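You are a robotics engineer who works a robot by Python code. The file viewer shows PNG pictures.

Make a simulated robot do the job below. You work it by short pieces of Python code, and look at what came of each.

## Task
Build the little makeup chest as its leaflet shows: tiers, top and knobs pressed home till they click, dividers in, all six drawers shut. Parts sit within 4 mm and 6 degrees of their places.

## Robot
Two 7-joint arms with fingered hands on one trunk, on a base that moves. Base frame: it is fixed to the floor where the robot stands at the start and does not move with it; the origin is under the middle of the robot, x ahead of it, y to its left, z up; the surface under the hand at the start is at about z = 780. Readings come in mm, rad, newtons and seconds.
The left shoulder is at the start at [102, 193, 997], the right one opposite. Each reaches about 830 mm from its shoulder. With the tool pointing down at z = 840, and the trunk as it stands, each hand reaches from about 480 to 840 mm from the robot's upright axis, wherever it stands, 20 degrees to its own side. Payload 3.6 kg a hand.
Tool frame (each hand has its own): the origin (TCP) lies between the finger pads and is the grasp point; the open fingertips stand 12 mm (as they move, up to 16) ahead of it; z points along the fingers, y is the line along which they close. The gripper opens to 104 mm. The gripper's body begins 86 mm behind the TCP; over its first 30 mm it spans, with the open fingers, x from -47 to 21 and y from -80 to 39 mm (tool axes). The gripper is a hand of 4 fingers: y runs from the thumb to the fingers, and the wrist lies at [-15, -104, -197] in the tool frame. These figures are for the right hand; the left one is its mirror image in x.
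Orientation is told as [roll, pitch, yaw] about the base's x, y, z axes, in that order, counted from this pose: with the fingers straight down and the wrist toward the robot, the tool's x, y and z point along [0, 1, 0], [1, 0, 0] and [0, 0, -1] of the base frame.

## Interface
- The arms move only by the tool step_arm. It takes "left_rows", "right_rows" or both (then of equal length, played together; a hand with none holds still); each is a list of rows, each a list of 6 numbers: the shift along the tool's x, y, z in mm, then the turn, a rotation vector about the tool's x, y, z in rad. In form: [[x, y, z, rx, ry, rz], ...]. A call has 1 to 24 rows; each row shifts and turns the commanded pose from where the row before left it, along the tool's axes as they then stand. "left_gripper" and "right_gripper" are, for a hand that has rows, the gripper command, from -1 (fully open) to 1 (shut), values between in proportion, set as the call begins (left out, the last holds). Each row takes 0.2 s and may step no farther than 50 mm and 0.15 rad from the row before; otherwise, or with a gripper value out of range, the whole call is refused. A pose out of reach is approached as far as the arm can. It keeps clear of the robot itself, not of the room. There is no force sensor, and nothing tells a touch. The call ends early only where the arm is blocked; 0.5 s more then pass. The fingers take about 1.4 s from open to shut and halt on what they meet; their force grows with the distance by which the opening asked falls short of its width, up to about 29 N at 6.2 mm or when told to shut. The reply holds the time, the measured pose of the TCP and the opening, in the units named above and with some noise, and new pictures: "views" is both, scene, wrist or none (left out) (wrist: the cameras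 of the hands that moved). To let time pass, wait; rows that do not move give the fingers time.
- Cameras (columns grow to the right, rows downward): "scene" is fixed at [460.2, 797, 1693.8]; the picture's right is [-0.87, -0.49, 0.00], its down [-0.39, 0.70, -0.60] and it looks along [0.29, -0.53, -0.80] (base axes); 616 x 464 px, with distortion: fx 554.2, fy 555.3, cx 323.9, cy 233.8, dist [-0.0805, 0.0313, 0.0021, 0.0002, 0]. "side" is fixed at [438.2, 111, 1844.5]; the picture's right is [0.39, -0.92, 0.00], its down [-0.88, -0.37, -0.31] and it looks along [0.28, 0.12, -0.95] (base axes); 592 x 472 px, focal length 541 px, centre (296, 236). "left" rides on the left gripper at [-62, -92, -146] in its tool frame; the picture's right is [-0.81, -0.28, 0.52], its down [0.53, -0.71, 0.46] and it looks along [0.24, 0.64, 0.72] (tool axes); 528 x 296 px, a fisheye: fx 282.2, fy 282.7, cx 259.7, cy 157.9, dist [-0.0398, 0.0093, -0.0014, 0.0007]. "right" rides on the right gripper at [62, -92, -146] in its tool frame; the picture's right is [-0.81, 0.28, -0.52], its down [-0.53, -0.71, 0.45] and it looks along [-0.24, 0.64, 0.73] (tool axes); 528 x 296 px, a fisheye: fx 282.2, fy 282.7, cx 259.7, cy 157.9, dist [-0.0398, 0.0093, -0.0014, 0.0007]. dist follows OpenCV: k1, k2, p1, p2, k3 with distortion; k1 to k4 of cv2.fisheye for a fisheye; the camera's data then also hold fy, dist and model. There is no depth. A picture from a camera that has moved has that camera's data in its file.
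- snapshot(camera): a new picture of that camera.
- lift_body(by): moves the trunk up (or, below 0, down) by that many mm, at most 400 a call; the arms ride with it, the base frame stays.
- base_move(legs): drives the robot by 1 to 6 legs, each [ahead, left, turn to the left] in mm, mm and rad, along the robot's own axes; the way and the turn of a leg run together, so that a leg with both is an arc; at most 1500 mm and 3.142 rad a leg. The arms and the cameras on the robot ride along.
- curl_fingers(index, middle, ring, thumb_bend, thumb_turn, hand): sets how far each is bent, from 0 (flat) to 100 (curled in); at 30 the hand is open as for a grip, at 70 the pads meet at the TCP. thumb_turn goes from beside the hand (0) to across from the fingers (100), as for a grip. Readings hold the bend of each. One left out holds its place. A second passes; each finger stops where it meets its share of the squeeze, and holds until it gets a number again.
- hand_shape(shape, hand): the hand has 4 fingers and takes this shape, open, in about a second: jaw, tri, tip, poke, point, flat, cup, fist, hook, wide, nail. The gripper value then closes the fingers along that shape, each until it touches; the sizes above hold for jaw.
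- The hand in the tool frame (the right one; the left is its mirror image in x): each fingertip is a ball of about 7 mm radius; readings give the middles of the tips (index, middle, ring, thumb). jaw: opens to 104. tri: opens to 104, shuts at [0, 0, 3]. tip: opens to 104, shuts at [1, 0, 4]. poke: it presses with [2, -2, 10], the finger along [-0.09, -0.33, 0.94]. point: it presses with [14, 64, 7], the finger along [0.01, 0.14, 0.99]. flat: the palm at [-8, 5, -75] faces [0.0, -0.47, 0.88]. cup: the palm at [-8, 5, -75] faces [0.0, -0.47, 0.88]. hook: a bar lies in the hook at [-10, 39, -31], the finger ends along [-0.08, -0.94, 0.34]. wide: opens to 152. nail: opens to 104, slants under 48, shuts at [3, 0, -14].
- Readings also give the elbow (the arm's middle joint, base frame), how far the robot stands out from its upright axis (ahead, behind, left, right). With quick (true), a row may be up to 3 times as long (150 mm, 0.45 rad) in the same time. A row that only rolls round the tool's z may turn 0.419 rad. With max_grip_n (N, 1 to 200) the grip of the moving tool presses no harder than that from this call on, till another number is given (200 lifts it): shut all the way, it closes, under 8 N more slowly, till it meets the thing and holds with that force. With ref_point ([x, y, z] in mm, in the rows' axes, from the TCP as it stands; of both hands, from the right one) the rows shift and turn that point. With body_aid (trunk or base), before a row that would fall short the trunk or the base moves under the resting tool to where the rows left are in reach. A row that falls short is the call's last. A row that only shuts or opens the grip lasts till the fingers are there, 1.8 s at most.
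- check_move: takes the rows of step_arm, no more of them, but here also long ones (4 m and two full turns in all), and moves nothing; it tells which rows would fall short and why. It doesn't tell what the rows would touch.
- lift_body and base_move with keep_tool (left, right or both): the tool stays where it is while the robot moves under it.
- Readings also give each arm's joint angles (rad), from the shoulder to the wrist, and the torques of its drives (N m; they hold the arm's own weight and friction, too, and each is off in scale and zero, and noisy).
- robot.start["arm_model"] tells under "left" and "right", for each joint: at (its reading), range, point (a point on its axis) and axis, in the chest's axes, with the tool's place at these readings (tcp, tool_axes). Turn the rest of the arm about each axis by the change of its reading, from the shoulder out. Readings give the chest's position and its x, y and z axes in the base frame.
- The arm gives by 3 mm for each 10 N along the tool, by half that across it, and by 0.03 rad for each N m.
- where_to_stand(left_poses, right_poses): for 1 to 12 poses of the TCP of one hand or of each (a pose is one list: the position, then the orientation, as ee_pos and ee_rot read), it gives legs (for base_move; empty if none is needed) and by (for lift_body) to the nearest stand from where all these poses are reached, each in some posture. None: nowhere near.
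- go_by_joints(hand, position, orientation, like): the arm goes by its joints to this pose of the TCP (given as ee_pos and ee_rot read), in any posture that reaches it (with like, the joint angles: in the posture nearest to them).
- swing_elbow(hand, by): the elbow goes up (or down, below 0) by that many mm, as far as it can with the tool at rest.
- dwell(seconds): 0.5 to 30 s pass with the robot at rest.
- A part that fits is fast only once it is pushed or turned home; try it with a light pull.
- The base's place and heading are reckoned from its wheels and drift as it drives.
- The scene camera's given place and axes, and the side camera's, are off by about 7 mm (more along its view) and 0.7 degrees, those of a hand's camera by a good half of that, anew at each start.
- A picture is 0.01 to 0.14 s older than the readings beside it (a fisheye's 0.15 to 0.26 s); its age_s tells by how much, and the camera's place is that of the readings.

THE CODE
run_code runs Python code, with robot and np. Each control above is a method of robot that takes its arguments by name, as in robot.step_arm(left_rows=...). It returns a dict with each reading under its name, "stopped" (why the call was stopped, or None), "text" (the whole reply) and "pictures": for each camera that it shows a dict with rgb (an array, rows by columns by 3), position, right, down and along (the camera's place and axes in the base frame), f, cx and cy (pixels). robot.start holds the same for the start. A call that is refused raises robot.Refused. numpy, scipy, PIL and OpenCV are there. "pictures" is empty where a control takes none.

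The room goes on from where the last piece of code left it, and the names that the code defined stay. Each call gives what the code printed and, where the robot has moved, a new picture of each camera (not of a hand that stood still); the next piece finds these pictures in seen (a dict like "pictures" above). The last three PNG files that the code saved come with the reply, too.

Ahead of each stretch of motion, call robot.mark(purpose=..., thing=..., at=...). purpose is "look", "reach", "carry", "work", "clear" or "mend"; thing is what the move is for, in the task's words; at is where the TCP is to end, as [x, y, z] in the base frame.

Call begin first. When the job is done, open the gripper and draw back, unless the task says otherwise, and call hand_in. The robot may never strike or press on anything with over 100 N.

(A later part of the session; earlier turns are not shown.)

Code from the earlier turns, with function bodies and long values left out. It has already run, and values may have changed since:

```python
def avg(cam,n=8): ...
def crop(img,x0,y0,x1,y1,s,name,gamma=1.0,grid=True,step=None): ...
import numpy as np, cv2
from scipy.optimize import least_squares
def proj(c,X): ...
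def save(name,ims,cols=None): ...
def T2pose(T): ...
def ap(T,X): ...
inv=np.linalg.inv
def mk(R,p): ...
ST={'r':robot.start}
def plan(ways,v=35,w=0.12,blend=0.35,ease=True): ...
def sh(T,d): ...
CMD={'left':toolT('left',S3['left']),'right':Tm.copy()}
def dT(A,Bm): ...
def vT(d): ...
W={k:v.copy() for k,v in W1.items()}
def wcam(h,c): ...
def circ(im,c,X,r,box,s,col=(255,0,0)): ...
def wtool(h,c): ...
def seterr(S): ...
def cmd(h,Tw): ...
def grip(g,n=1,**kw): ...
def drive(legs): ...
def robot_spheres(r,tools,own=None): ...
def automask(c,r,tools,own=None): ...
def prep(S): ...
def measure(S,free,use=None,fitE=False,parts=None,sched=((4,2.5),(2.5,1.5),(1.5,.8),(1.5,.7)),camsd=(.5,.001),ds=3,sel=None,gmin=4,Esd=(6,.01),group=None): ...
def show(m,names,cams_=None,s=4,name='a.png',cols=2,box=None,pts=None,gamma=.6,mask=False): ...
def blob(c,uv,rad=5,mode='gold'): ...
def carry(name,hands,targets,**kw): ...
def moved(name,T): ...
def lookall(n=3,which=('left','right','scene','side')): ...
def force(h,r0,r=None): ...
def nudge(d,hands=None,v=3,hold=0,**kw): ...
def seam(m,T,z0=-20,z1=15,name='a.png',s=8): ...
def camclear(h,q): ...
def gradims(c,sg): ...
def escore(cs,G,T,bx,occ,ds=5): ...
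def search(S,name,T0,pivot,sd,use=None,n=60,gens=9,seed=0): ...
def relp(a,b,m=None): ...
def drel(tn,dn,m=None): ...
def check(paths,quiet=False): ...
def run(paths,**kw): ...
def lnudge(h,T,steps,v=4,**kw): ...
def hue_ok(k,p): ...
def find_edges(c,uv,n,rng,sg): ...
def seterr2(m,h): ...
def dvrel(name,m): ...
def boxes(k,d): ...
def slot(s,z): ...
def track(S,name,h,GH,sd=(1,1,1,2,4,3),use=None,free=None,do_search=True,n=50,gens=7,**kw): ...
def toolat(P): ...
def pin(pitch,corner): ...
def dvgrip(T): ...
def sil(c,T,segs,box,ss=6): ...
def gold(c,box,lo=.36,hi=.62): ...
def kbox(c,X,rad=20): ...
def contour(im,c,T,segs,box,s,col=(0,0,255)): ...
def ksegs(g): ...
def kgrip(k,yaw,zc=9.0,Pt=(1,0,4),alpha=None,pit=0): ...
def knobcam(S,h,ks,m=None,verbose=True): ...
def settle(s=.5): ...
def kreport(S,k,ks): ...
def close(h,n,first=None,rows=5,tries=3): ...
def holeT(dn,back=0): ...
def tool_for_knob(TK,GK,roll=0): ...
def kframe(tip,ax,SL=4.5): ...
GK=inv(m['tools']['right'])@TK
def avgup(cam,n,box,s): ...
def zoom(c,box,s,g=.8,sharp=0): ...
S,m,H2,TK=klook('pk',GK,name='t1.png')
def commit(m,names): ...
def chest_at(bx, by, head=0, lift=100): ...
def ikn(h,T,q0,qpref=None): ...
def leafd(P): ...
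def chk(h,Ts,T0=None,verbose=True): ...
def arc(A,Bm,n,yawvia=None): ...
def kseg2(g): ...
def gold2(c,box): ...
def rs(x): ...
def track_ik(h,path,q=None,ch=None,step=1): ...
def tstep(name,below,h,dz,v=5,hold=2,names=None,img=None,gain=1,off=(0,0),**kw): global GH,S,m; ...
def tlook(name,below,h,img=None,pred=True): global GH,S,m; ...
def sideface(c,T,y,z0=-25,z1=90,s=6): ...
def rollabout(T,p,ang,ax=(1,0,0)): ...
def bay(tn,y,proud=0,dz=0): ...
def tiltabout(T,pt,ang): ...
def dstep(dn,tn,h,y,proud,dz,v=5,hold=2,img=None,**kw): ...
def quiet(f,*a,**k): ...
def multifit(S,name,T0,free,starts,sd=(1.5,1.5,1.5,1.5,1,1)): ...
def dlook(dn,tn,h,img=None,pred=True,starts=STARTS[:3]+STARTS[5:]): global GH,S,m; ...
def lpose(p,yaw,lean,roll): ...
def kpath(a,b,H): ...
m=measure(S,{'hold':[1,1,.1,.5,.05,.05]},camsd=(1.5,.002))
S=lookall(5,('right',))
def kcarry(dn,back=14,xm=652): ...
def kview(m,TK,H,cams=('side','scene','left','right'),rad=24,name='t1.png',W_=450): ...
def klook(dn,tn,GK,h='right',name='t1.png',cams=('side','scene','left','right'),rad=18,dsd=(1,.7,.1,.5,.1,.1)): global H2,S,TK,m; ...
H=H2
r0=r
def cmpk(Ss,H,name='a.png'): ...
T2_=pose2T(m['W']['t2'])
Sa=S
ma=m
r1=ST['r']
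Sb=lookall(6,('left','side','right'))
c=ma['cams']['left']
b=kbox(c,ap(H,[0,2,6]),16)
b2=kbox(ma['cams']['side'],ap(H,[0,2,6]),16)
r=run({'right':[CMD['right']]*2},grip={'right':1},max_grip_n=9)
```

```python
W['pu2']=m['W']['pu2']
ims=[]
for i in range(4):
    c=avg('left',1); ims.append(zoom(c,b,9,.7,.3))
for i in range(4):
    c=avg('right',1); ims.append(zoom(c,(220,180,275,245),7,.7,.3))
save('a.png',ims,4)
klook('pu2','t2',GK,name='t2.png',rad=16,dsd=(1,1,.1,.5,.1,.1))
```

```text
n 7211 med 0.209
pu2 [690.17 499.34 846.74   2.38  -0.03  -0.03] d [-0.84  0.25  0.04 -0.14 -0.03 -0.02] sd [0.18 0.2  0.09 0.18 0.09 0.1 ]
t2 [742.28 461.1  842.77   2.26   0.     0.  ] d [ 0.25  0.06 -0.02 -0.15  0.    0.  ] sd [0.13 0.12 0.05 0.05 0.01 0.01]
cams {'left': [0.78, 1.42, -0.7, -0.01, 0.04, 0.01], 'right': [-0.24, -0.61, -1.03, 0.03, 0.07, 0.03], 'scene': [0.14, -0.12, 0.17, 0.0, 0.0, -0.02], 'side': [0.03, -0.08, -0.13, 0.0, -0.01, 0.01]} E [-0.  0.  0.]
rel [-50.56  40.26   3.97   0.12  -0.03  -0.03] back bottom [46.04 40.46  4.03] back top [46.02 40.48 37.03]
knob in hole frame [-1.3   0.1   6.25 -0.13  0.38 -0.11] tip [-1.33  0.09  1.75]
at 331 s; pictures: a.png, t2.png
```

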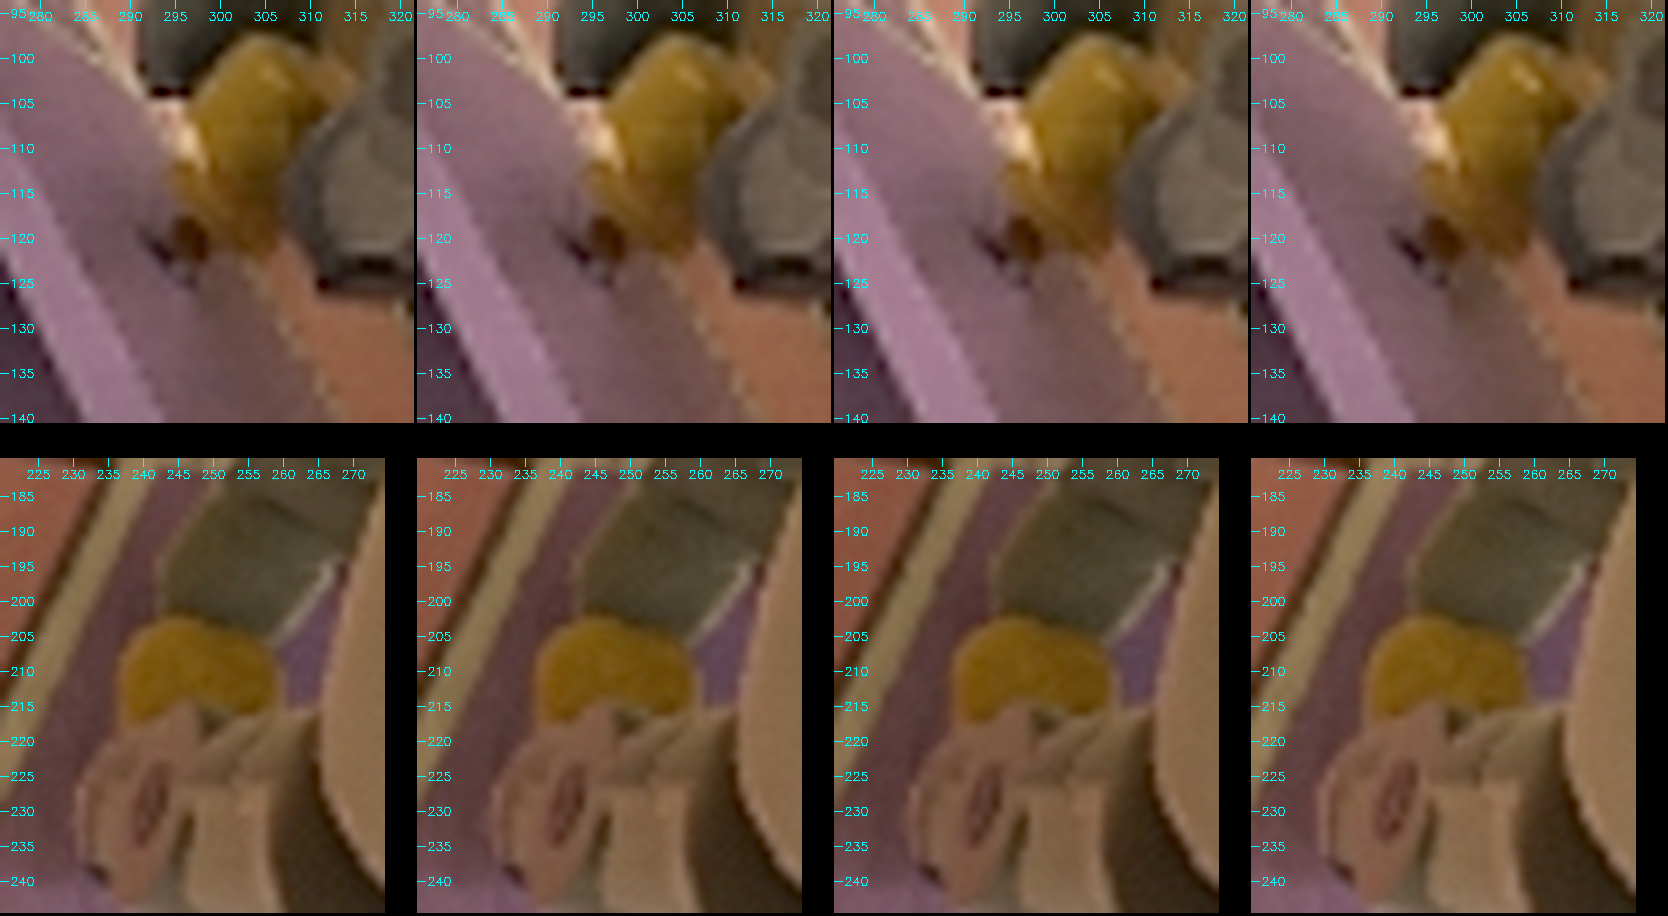

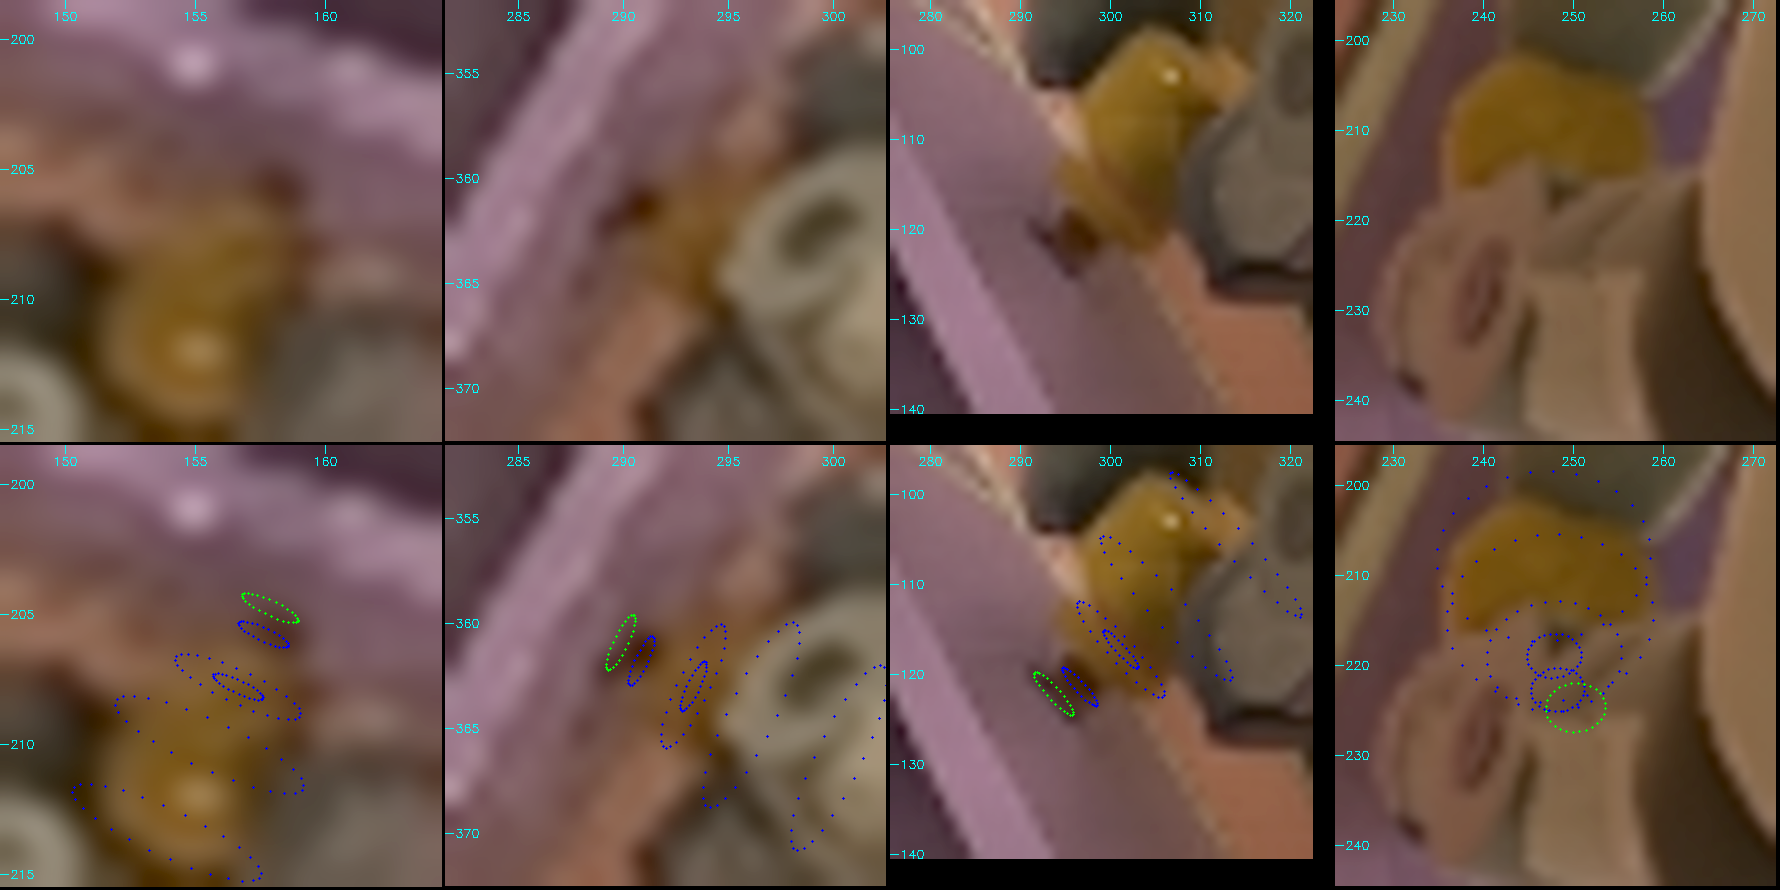

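```python
H=H2; r0=ST['r']
r=lnudge('right',H,[[0.7,0,-2],[0.9,0,-7.5]],v=1.6,hold=1); print(force('right',r0),r['right_fingertips'])
Sa=lookall(3,('left','side','right'))
save('t1.png',[zoom(Sa['left'],b,14,.7,.5),zoom(Sa['side'],b2,36,.7,.5),zoom(Sa['right'],(220,180,275,245),10,.7,.5)],3)
```

```text
t334.4 right pos [673.6 502.4 868.2] err [-6.25  1.35 -0.33] [-0.03  0.65  0.02] gap 8.5 q [2.09, 0.51, -1.85, 2.09, 0.26, -0.73, 0.23] elb [524.6, 100.0, 1071.5]
[10.3   1.44 -1.67] [[0.9, 9.5, 4.5], [-8.9, -2.2, -58.9], [-24.6, -4.4, -66.5], [0.9, -13.8, 2.8]]
at 339 s; pictures: scene, right, side, t1.png
```

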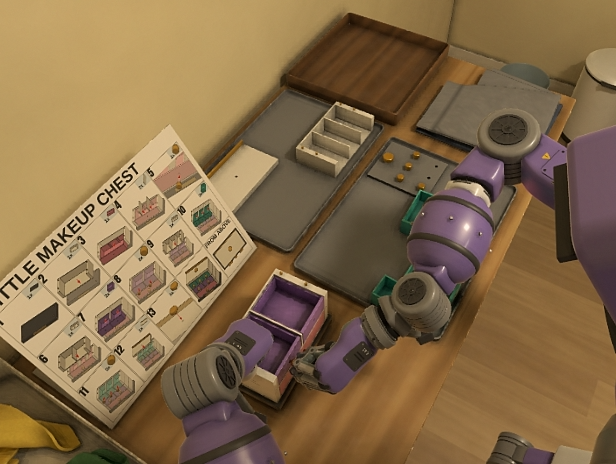

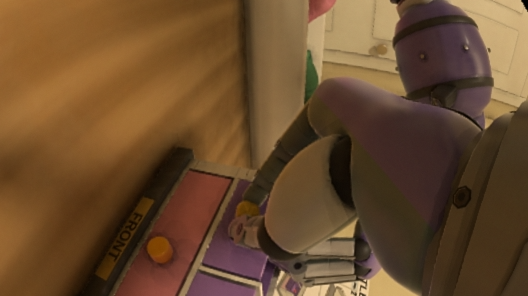

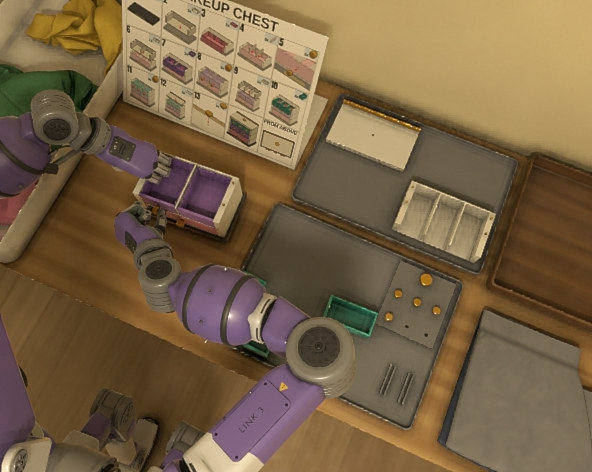

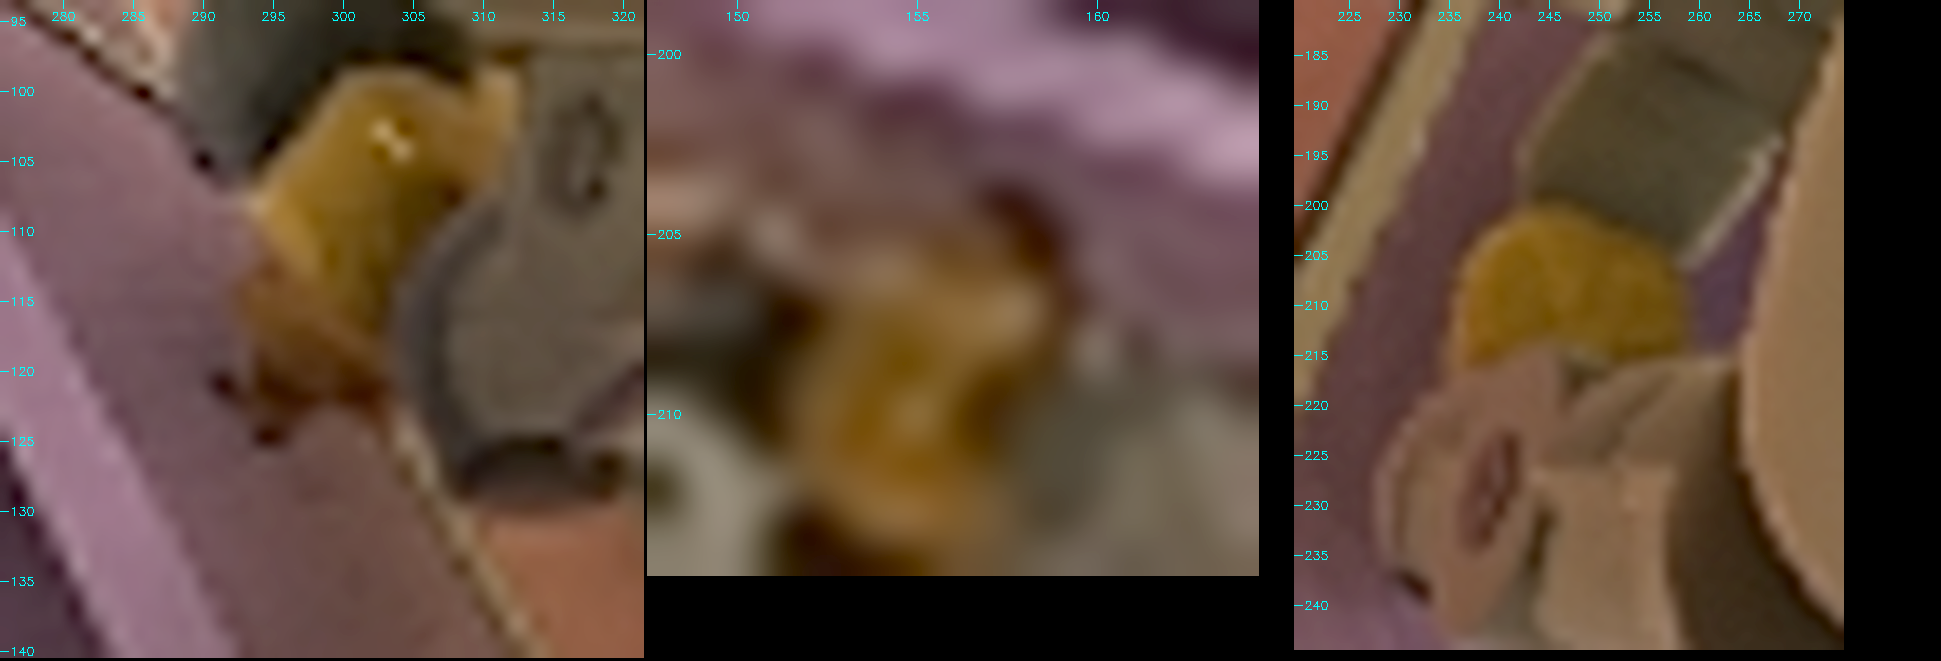

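```python
r=lnudge('right',H,[[0,0,9]],v=3,hold=1); print(force('right',r0),r['right_fingertips'])
klook('pu2','t2',GK,name='t2.png',rad=16,dsd=(1,1,.1,.5,.1,.1))
save('a.png',[zoom(S['left'],(283,90,325,132),20,.7,.6),zoom(S['side'],(147,200,165,218),46,.7,.6)],2)
```

```text
t342.5 right pos [670.7 502.4 868.4] err [-0.16  1.77 -0.12] [ 0.01  0.37 -0.21] gap 9.5 q [2.08, 0.51, -1.85, 2.1, 0.25, -0.75, 0.23] elb [524.8, 98.7, 1070.6]
[-0.44 -0.46  0.71] [[0.9, 9.5, 4.5], [-8.9, -2.2, -58.9], [-24.6, -4.4, -66.5], [-3.5, -14.5, 2.7]]
n 7132 med 0.204
pu2 [691.45 499.34 846.77   2.34  -0.04  -0.03] d [ 0.44  0.25  0.06 -0.18 -0.04 -0.02] sd [0.18 0.21 0.1  0.18 0.1  0.1 ]
t2 [742.29 461.02 842.77   2.26   0.     0.  ] d [ 0.27 -0.02 -0.03 -0.15  0.    0.  ] sd [0.13 0.12 0.05 0.05 0.01 0.01]
cams {'left': [0.03, 1.27, 0.84, 0.02, -0.01, -0.08], 'right': [0.25, -1.04, -0.08, 0.04, 0.05, 0.05], 'scene': [0.16, -0.1, 0.13, 0.0, 0.0, -0.03], 'side': [0.03, -0.08, -0.14, 0.0, -0.01, 0.01]} E [0. 0. 0.]
rel [-49.29  40.29   3.99   0.08  -0.04  -0.04] back bottom [47.31 40.43  4.06] back top [47.28 40.46 37.06]
knob in hole frame [-0.08  0.37  8.63 -0.09  0.45 -0.15] tip [-0.12  0.36  4.13]
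at 358 s; pictures: scene, right, side, t2.png, a.png
```

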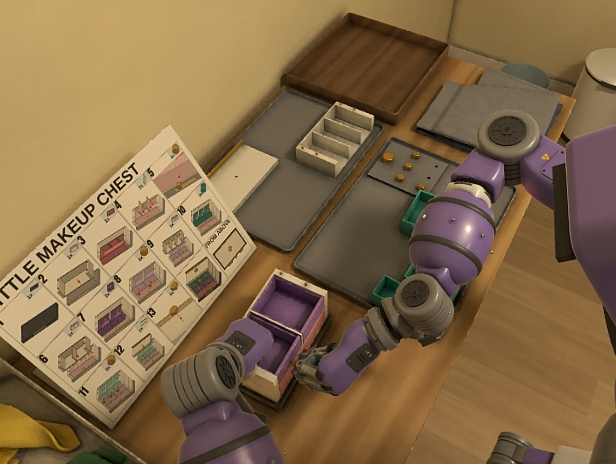

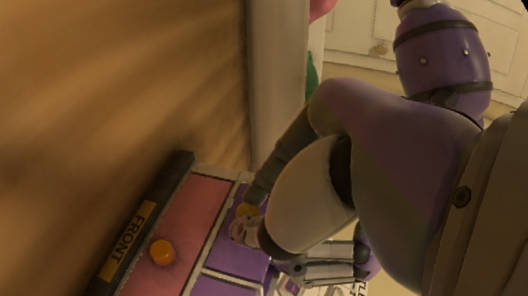

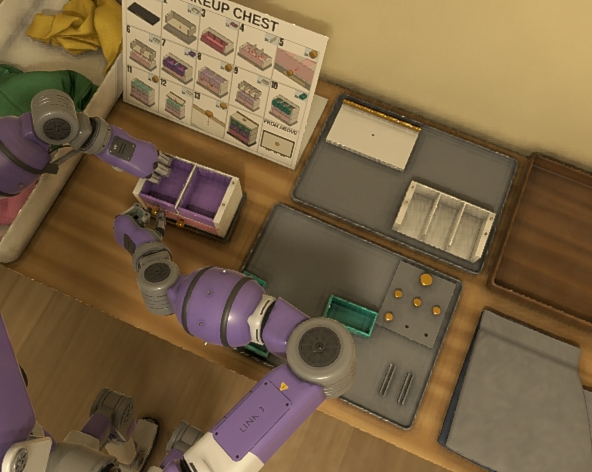

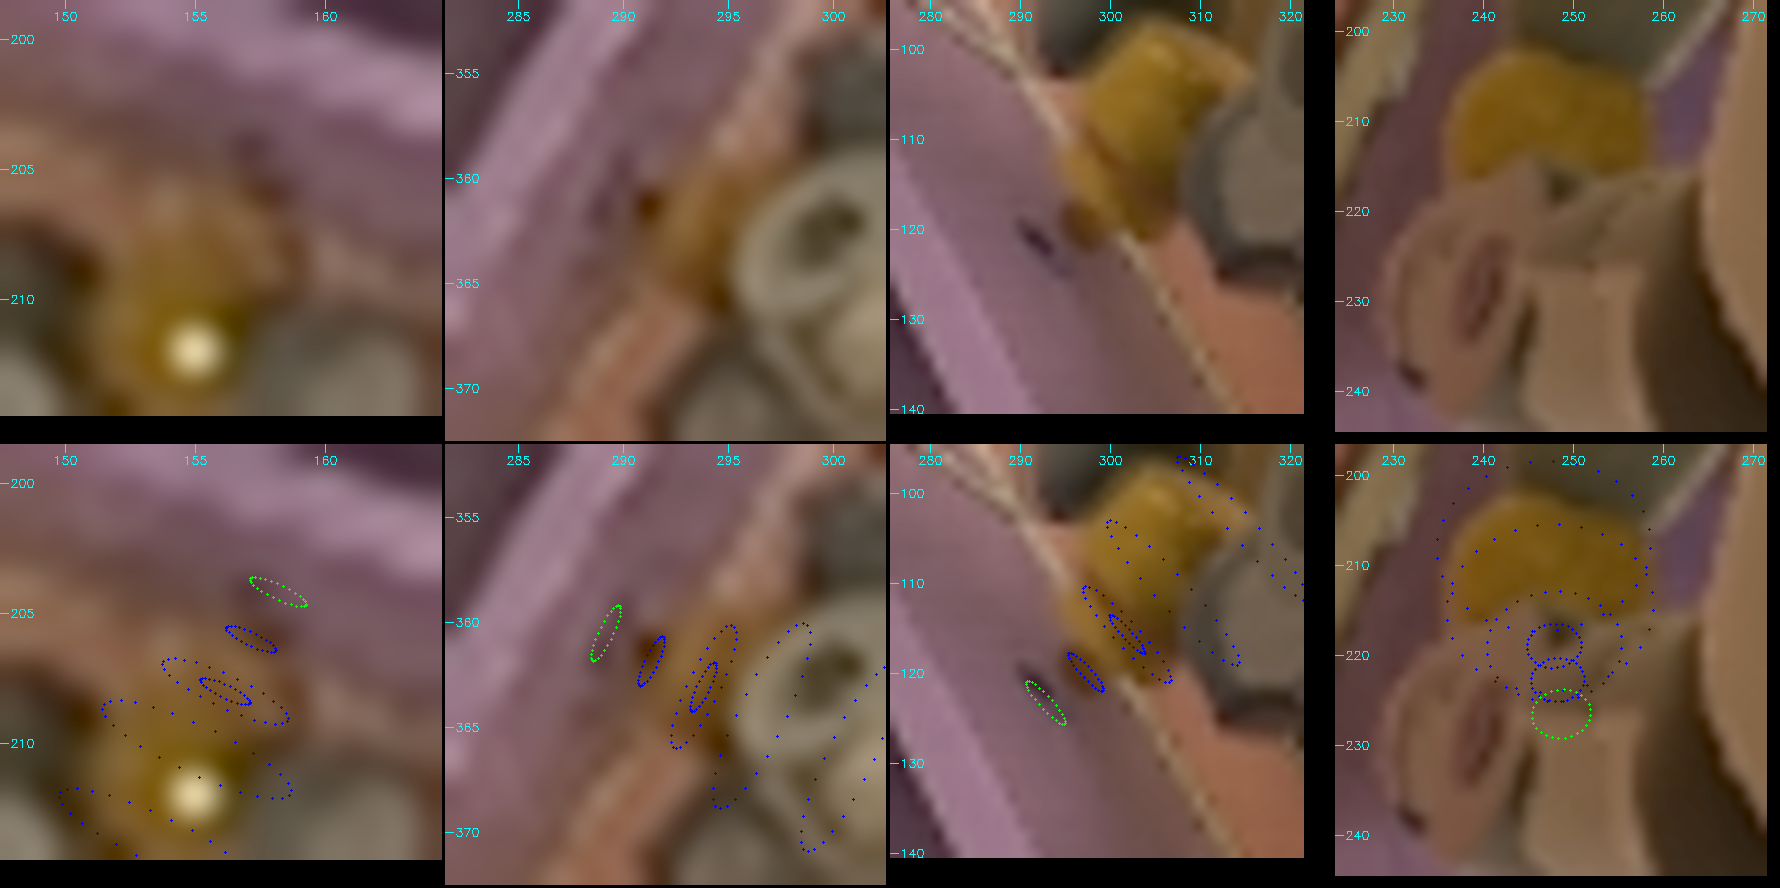

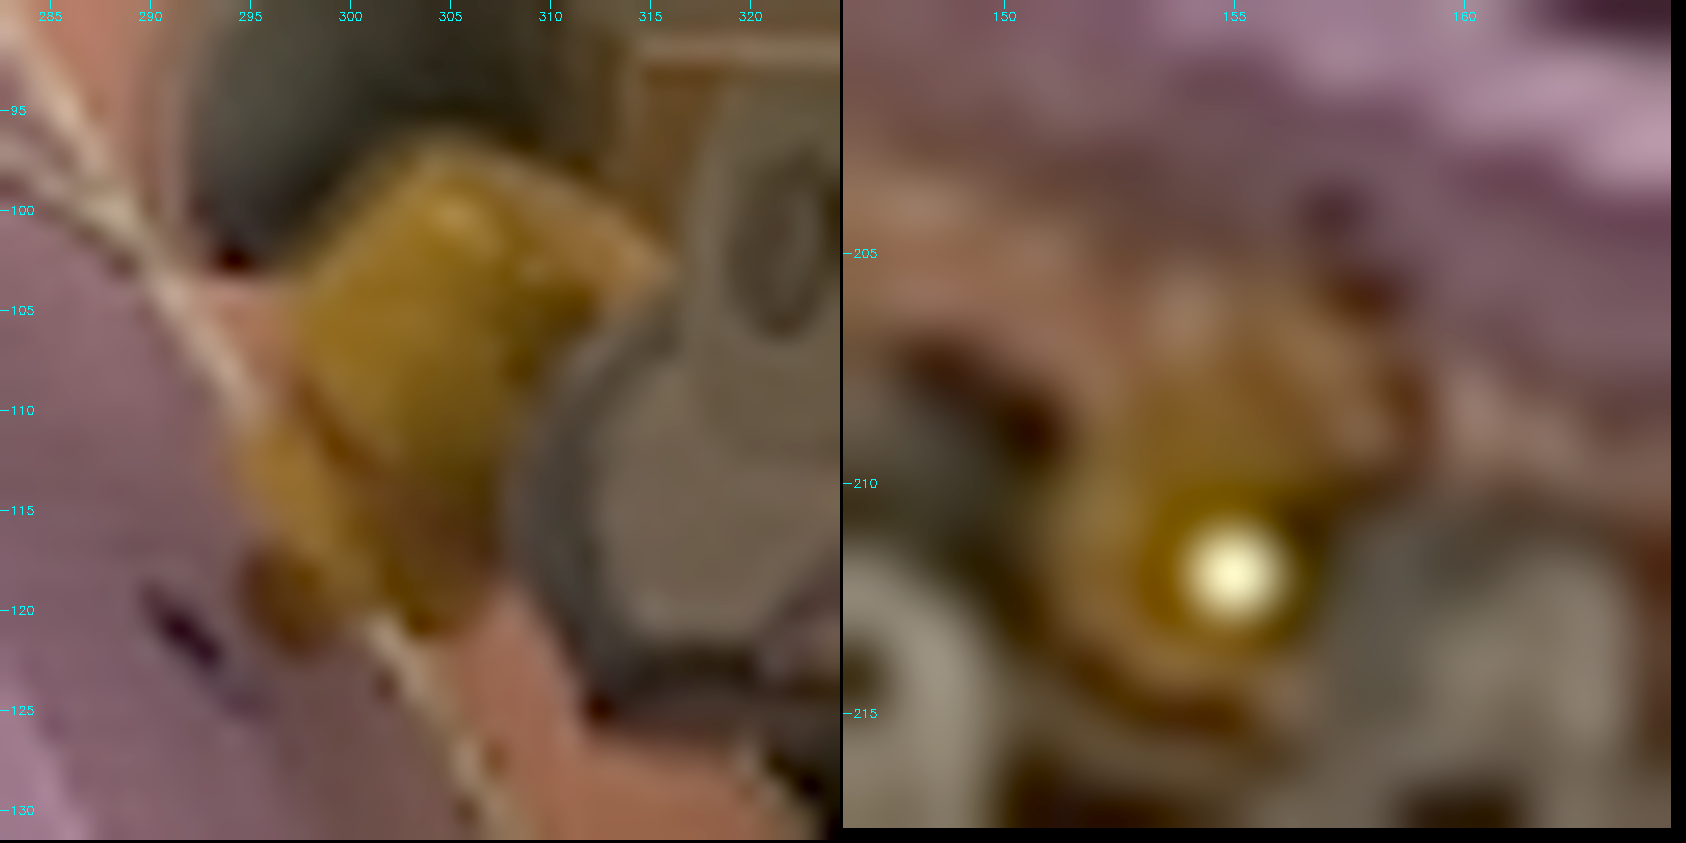

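```python
KS=[(-4,1.9,0,2),(0,5,3.8,5),(3.8,6,5.3,7.5),(5.3,7.5,12.5,7.5),(12.5,7.5,14,6)]
def kmaps(c,b):
    x0,y0,x1,y1=b; p=c['frgb'][y0:y1,x0:x1]; q=(p[...,2]+2)/(p[...,1]+2); rg=(p[...,0]+2)/(p[...,1]+2); gr=(p[...,1]+2)/(p[...,0]+2)
    g=np.clip((.80-q)/(.80-.42),0,1); bg=((rg>1.27)|(gr>1.15)|(q>1.0)).astype(np.float32)
    w=np.maximum(np.maximum(bg,(g>.7)),.1); return g,w
def kfit(m,T0,cams=('left','side','scene','right'),wc={'left':1,'side':1.2,'scene':1,'right':.35},sd=(2,2,2,10,10),name='a.png',H=None):
    its=[]
    for k in cams:
        c=m['cams'][k]; b=kbox(c,ap(T0,[0,0,4]),15)
        if min(b[2]-b[0],b[3]-b[1])<6: continue
        g,w=kmaps(c,b); near=cv2.dilate((sil(c,T0,KS,b)>.3).astype(np.uint8),np.ones((3,3),np.uint8),iterations=max(1,int(round(3.2*c['f']/np.linalg.norm(T0[:3,3]-c['position'])))))
        its.append((k,c,b,g,w*near*wc[k]))
    P=mk(np.eye(3),[0,0,8.]); f=lambda x:T0@P@vT(np.r_[x[:3],np.radians(x[3:5]*5),0])@inv(P)
    pr=np.array([*sd[:3],sd[3]/5,sd[4]/5])
    rs=lambda x:np.concatenate([((sil(c,f(x),KS,b)-g)*w).ravel()*2 for k,c,b,g,w in its]+[x/pr*.5])
    r_=least_squares(rs,np.zeros(5),jac=lambda x:np.array([(rs(x+e*.2)-rs(x-e*.2))/.4 for e in np.eye(5)]).T,loss='soft_l1',f_scale=.5,max_nfev=15)
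    T=f(r_.x); ims=[];i2=[]
    for k,c,b,g,w in its:
        s_=int(420/(b[2]-b[0])); im=contour(crop(c,*b,s_,None,.7,step=5),c,T,[(-4,2,0,2),(0,5,0,5),(5.3,7.5,12.5,7.5)],b,s_)
        if H is not None: contour(im,c,H,[(0,2.25,0,2.25)],b,s_,(0,255,0))
        ims.append(im); i2.append(cv2.resize(np.clip(np.dstack([g,sil(c,T,KS,b),w/wc[k]])*255,0,255).astype(np.uint8),None,fx=s_,fy=s_,interpolation=cv2.INTER_NEAREST))
    save(name,ims+i2,len(ims))
    if H is not None:
        R_=inv(H)@T; print('fit: tip',ap(R_,[0,0,-4]),'head',ap(R_,[0,0,9]),'axis deg (up,left of head)',np.degrees(R_[:2,2]))
    return T
TKf=kfit(m,TK@mk(np.eye(3),[0,0,-1]),H=H2,name='t1.png')
print('hole px',proj(m['cams']['left'],H2[:3,3]))
```

```text
fit: tip [-0.9  -0.61  4.57] head [ 2.89 -0.06 16.99] axis deg (up,left of head) [16.73  2.39]
hole px [292.82 123.26]
at 358 s; pictures: t1.png
```

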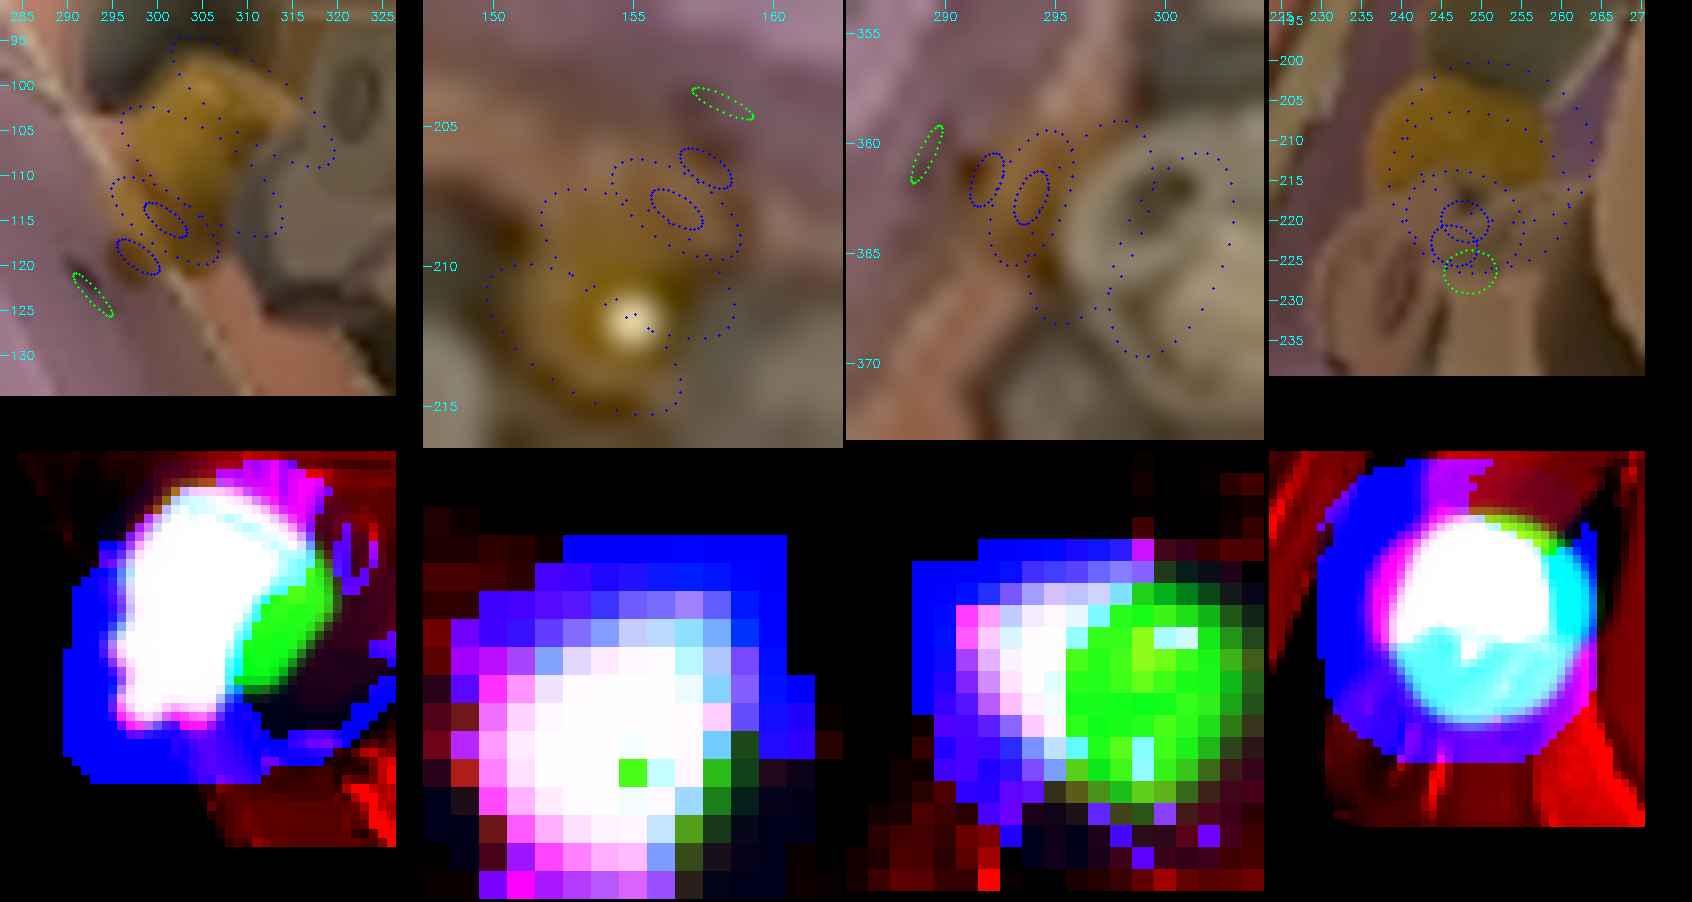

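```python
C=m['cams']
def jac(c,H,p=(0,0,0)):
    p=np.array(p,float); return np.array([proj(c,ap(H,p+e*.5))-proj(c,ap(H,p-e*.5)) for e in np.eye(3)]).T
for k in C: print(k,proj(C[k],H2[:3,3]).round(1),jac(C[k],H2).round(2).tolist())
def relsolve(obs,H):
    "obs: cam:(uv,hole_uv or None,weight)"
    def rs(p): return np.concatenate([w*((proj(C[k],ap(H,p))-(0 if h is None else proj(C[k],H[:3,3])-np.array(h)))-uv) for k,(uv,h,w) in obs.items()])
    r_=least_squares(rs,[0,0,5.]); return r_.x.round(2),r_.fun.round(2)
print('tip',relsolve({'left':((296.0,120.3),(292.1,121.9),1),'side':((157.8,205.7),(157.6,204.2),1),'scene':((290.8,361.2),None,1)},H2))
print('head',relsolve({'right':((247.3,212.5),None,1),'side':((154.5,211.0),(157.6,204.2),1)},H2))
ims=[]
for i in range(3):
    ims.append(zoom(avg('left',1),(283,90,325,132),13,.7,.4))
for i in range(3):
    ims.append(zoom(avg('right',1),(225,185,270,230),12,.7,.4))
save('a.png',ims,3)
```

```text
left [292.8 123.3] [[-0.83, 0.51, 1.01], [-0.59, 0.89, -0.92]]
right [248.7 226.5] [[1.38, 0.45, -0.1], [0.33, -1.16, -0.79]]
scene [289.2 360.5] [[-0.04, -0.31, 0.55], [-0.26, 0.53, 0.27]]
side [158.2 204.2] [[-0.12, -0.47, -0.22], [-0.19, -0.17, 0.45]]
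tip (array([-2.32, -0.9 ,  2.36]), array([-0.08,  0.03, -0.01,  0.14,  0.03,  0.09]))
head (array([-0.1 ,  0.59, 15.44]), array([-0.07,  0.16, -0.52,  0.06]))
at 363 s; pictures: a.png
```

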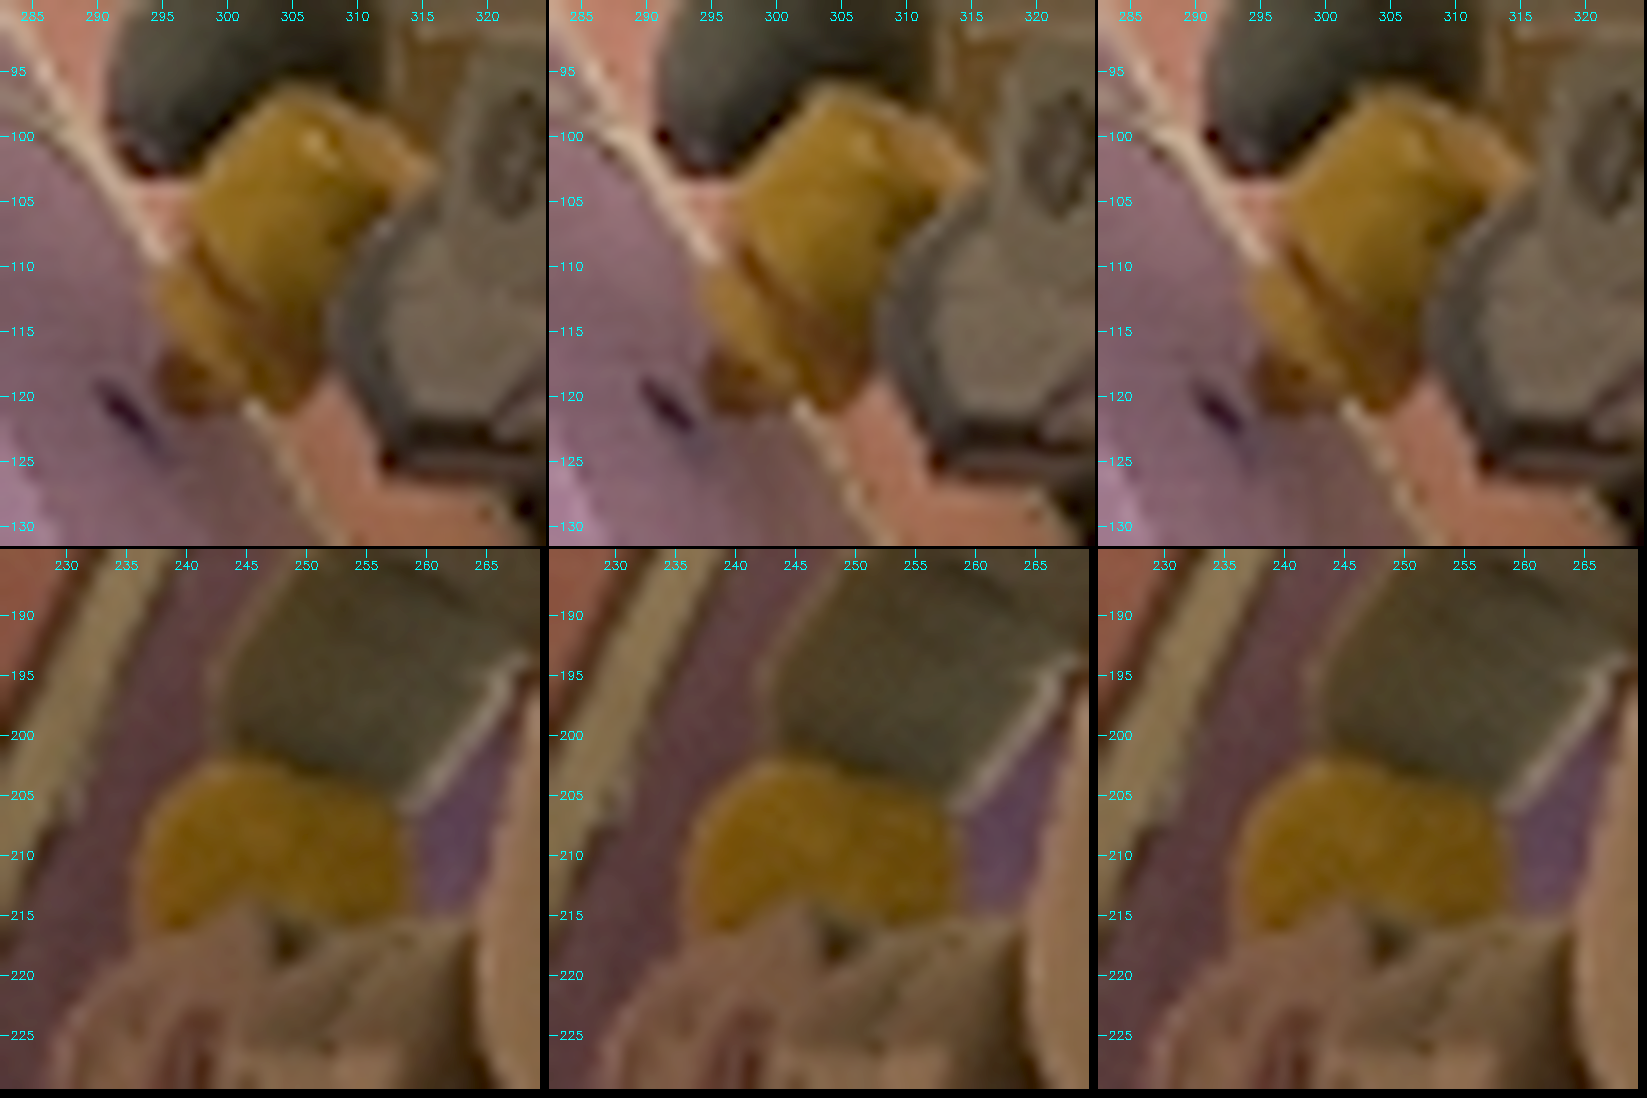

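```python
seterr2(m,'right'); H=H2
def kframe2(tip,ax): return kframe(tip,ax,4.0)
Tnow=H@kframe2([-1.9,-.5,2.6],[.15,.06,1]); GK2=inv(m['tools']['right'])@Tnow
Tg=tool_for_knob(H@mk(np.eye(3),[0,0,6.3]),GK2); print(np.degrees(dT(m['tools']['right'],Tg)[3:]),(Tg-m['tools']['right'])[:3,3])
p=plan({'right':[cmd('right',Tg)],'left':[CMD['left']]},v=3,w=.04)
r=run(p,hold=2,grip={'right':1,'left':1},max_grip_n=10); print(r['right_fingertips'],r['left_fingertips']); r0=r
```

```text
[-2.81 -8.57 -1.87] [-0.14 -0.66 -0.94]
t366.8 right pos [672.8 500.7 869.4] err [2.03 0.71 1.78] [-0.31  0.35 -0.13] gap 8.7 q [1.98, 0.55, -1.84, 2.12, 0.02, -0.73, 0.2] elb [515.0, 90.7, 1044.2]
t366.8 left pos [739.8 546.1 871.1] err [ 0.24 -0.91 -1.64] [ 0.13 -0.3  -0.04] gap 12.3 q [1.63, 0.66, -0.83, 1.51, 1.51, -1.36, -0.96] elb [468.1, 784.5, 983.0]
[[0.9, 9.5, 4.5], [-8.9, -2.2, -58.9], [-24.6, -4.4, -66.5], [1.2, -14.2, 3.3]] [[-7.0, 10.5, 3.2], [11.7, 11.7, 2.5], [28.5, 11.7, 0.3], [0.4, -13.6, 2.6]]
at 367 s; pictures: scene, right, side
```

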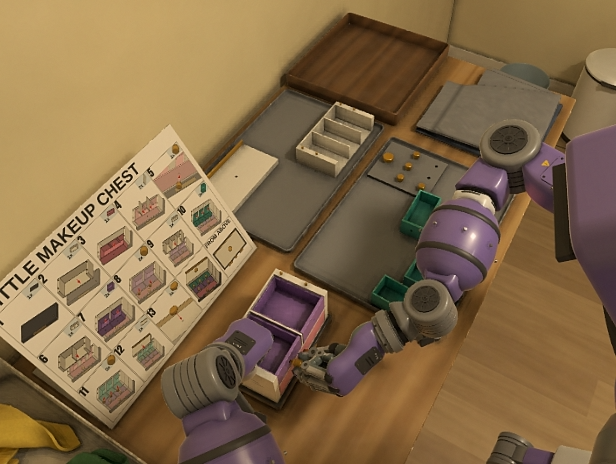

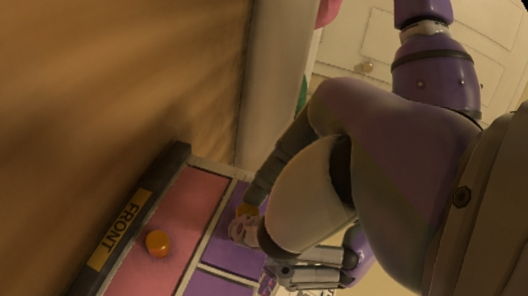

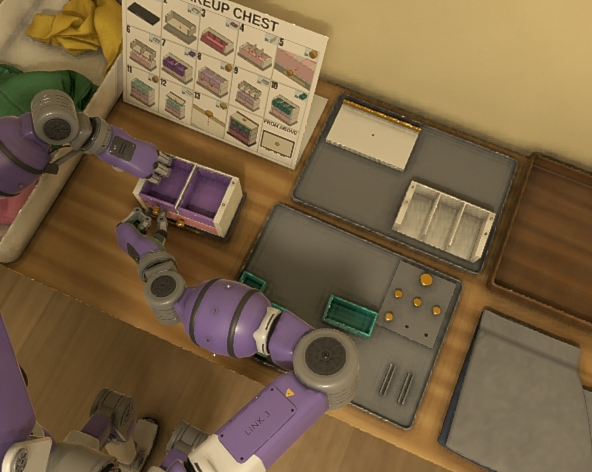

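```python
def kzoom(S,m,H,name='a.png',rad=15,cams=('left','side','scene','right')):
    ims=[]
    for k in cams:
        c=m['cams'][k]; b=kbox(c,ap(H,[0,0,7]),rad); ims.append(zoom(S[k],b,int(640/(b[2]-b[0])),.7,.5))
    save(name,ims,2)
W['pu2']=m['W']['pu2']
klook('pu2','t2',GK2,name='t2.png',rad=16,dsd=(1,1,.1,.5,.1,.1)); kzoom(S,m,H2)
```

```text
n 7481 med 0.201
pu2 [691.27 499.26 846.81   2.34  -0.07  -0.06] d [-0.18 -0.08  0.04 -0.   -0.03 -0.02] sd [0.17 0.21 0.1  0.18 0.1  0.1 ]
t2 [742.26 460.99 842.77   2.28   0.     0.  ] d [ 0.24 -0.05 -0.02 -0.12  0.    0.  ] sd [0.12 0.12 0.05 0.04 0.01 0.01]
cams {'left': [-0.01, 1.31, 0.85, 0.03, -0.02, -0.07], 'right': [0.07, -0.62, -1.87, 0.03, -0.0, 0.02], 'scene': [0.16, -0.08, 0.14, 0.01, -0.0, -0.02], 'side': [0.01, -0.06, -0.17, 0.0, -0.01, 0.01]} E [-0. -0.  0.]
rel [-49.43  40.27   4.03   0.05  -0.07  -0.06] back bottom [47.17 40.36  4.14] back top [47.13 40.39 37.14]
knob in hole frame [ 1.15 -1.09  5.81 -0.23  0.    0.05] tip [ 1.15 -1.09  1.31]
at 384 s; pictures: t2.png, a.png
```

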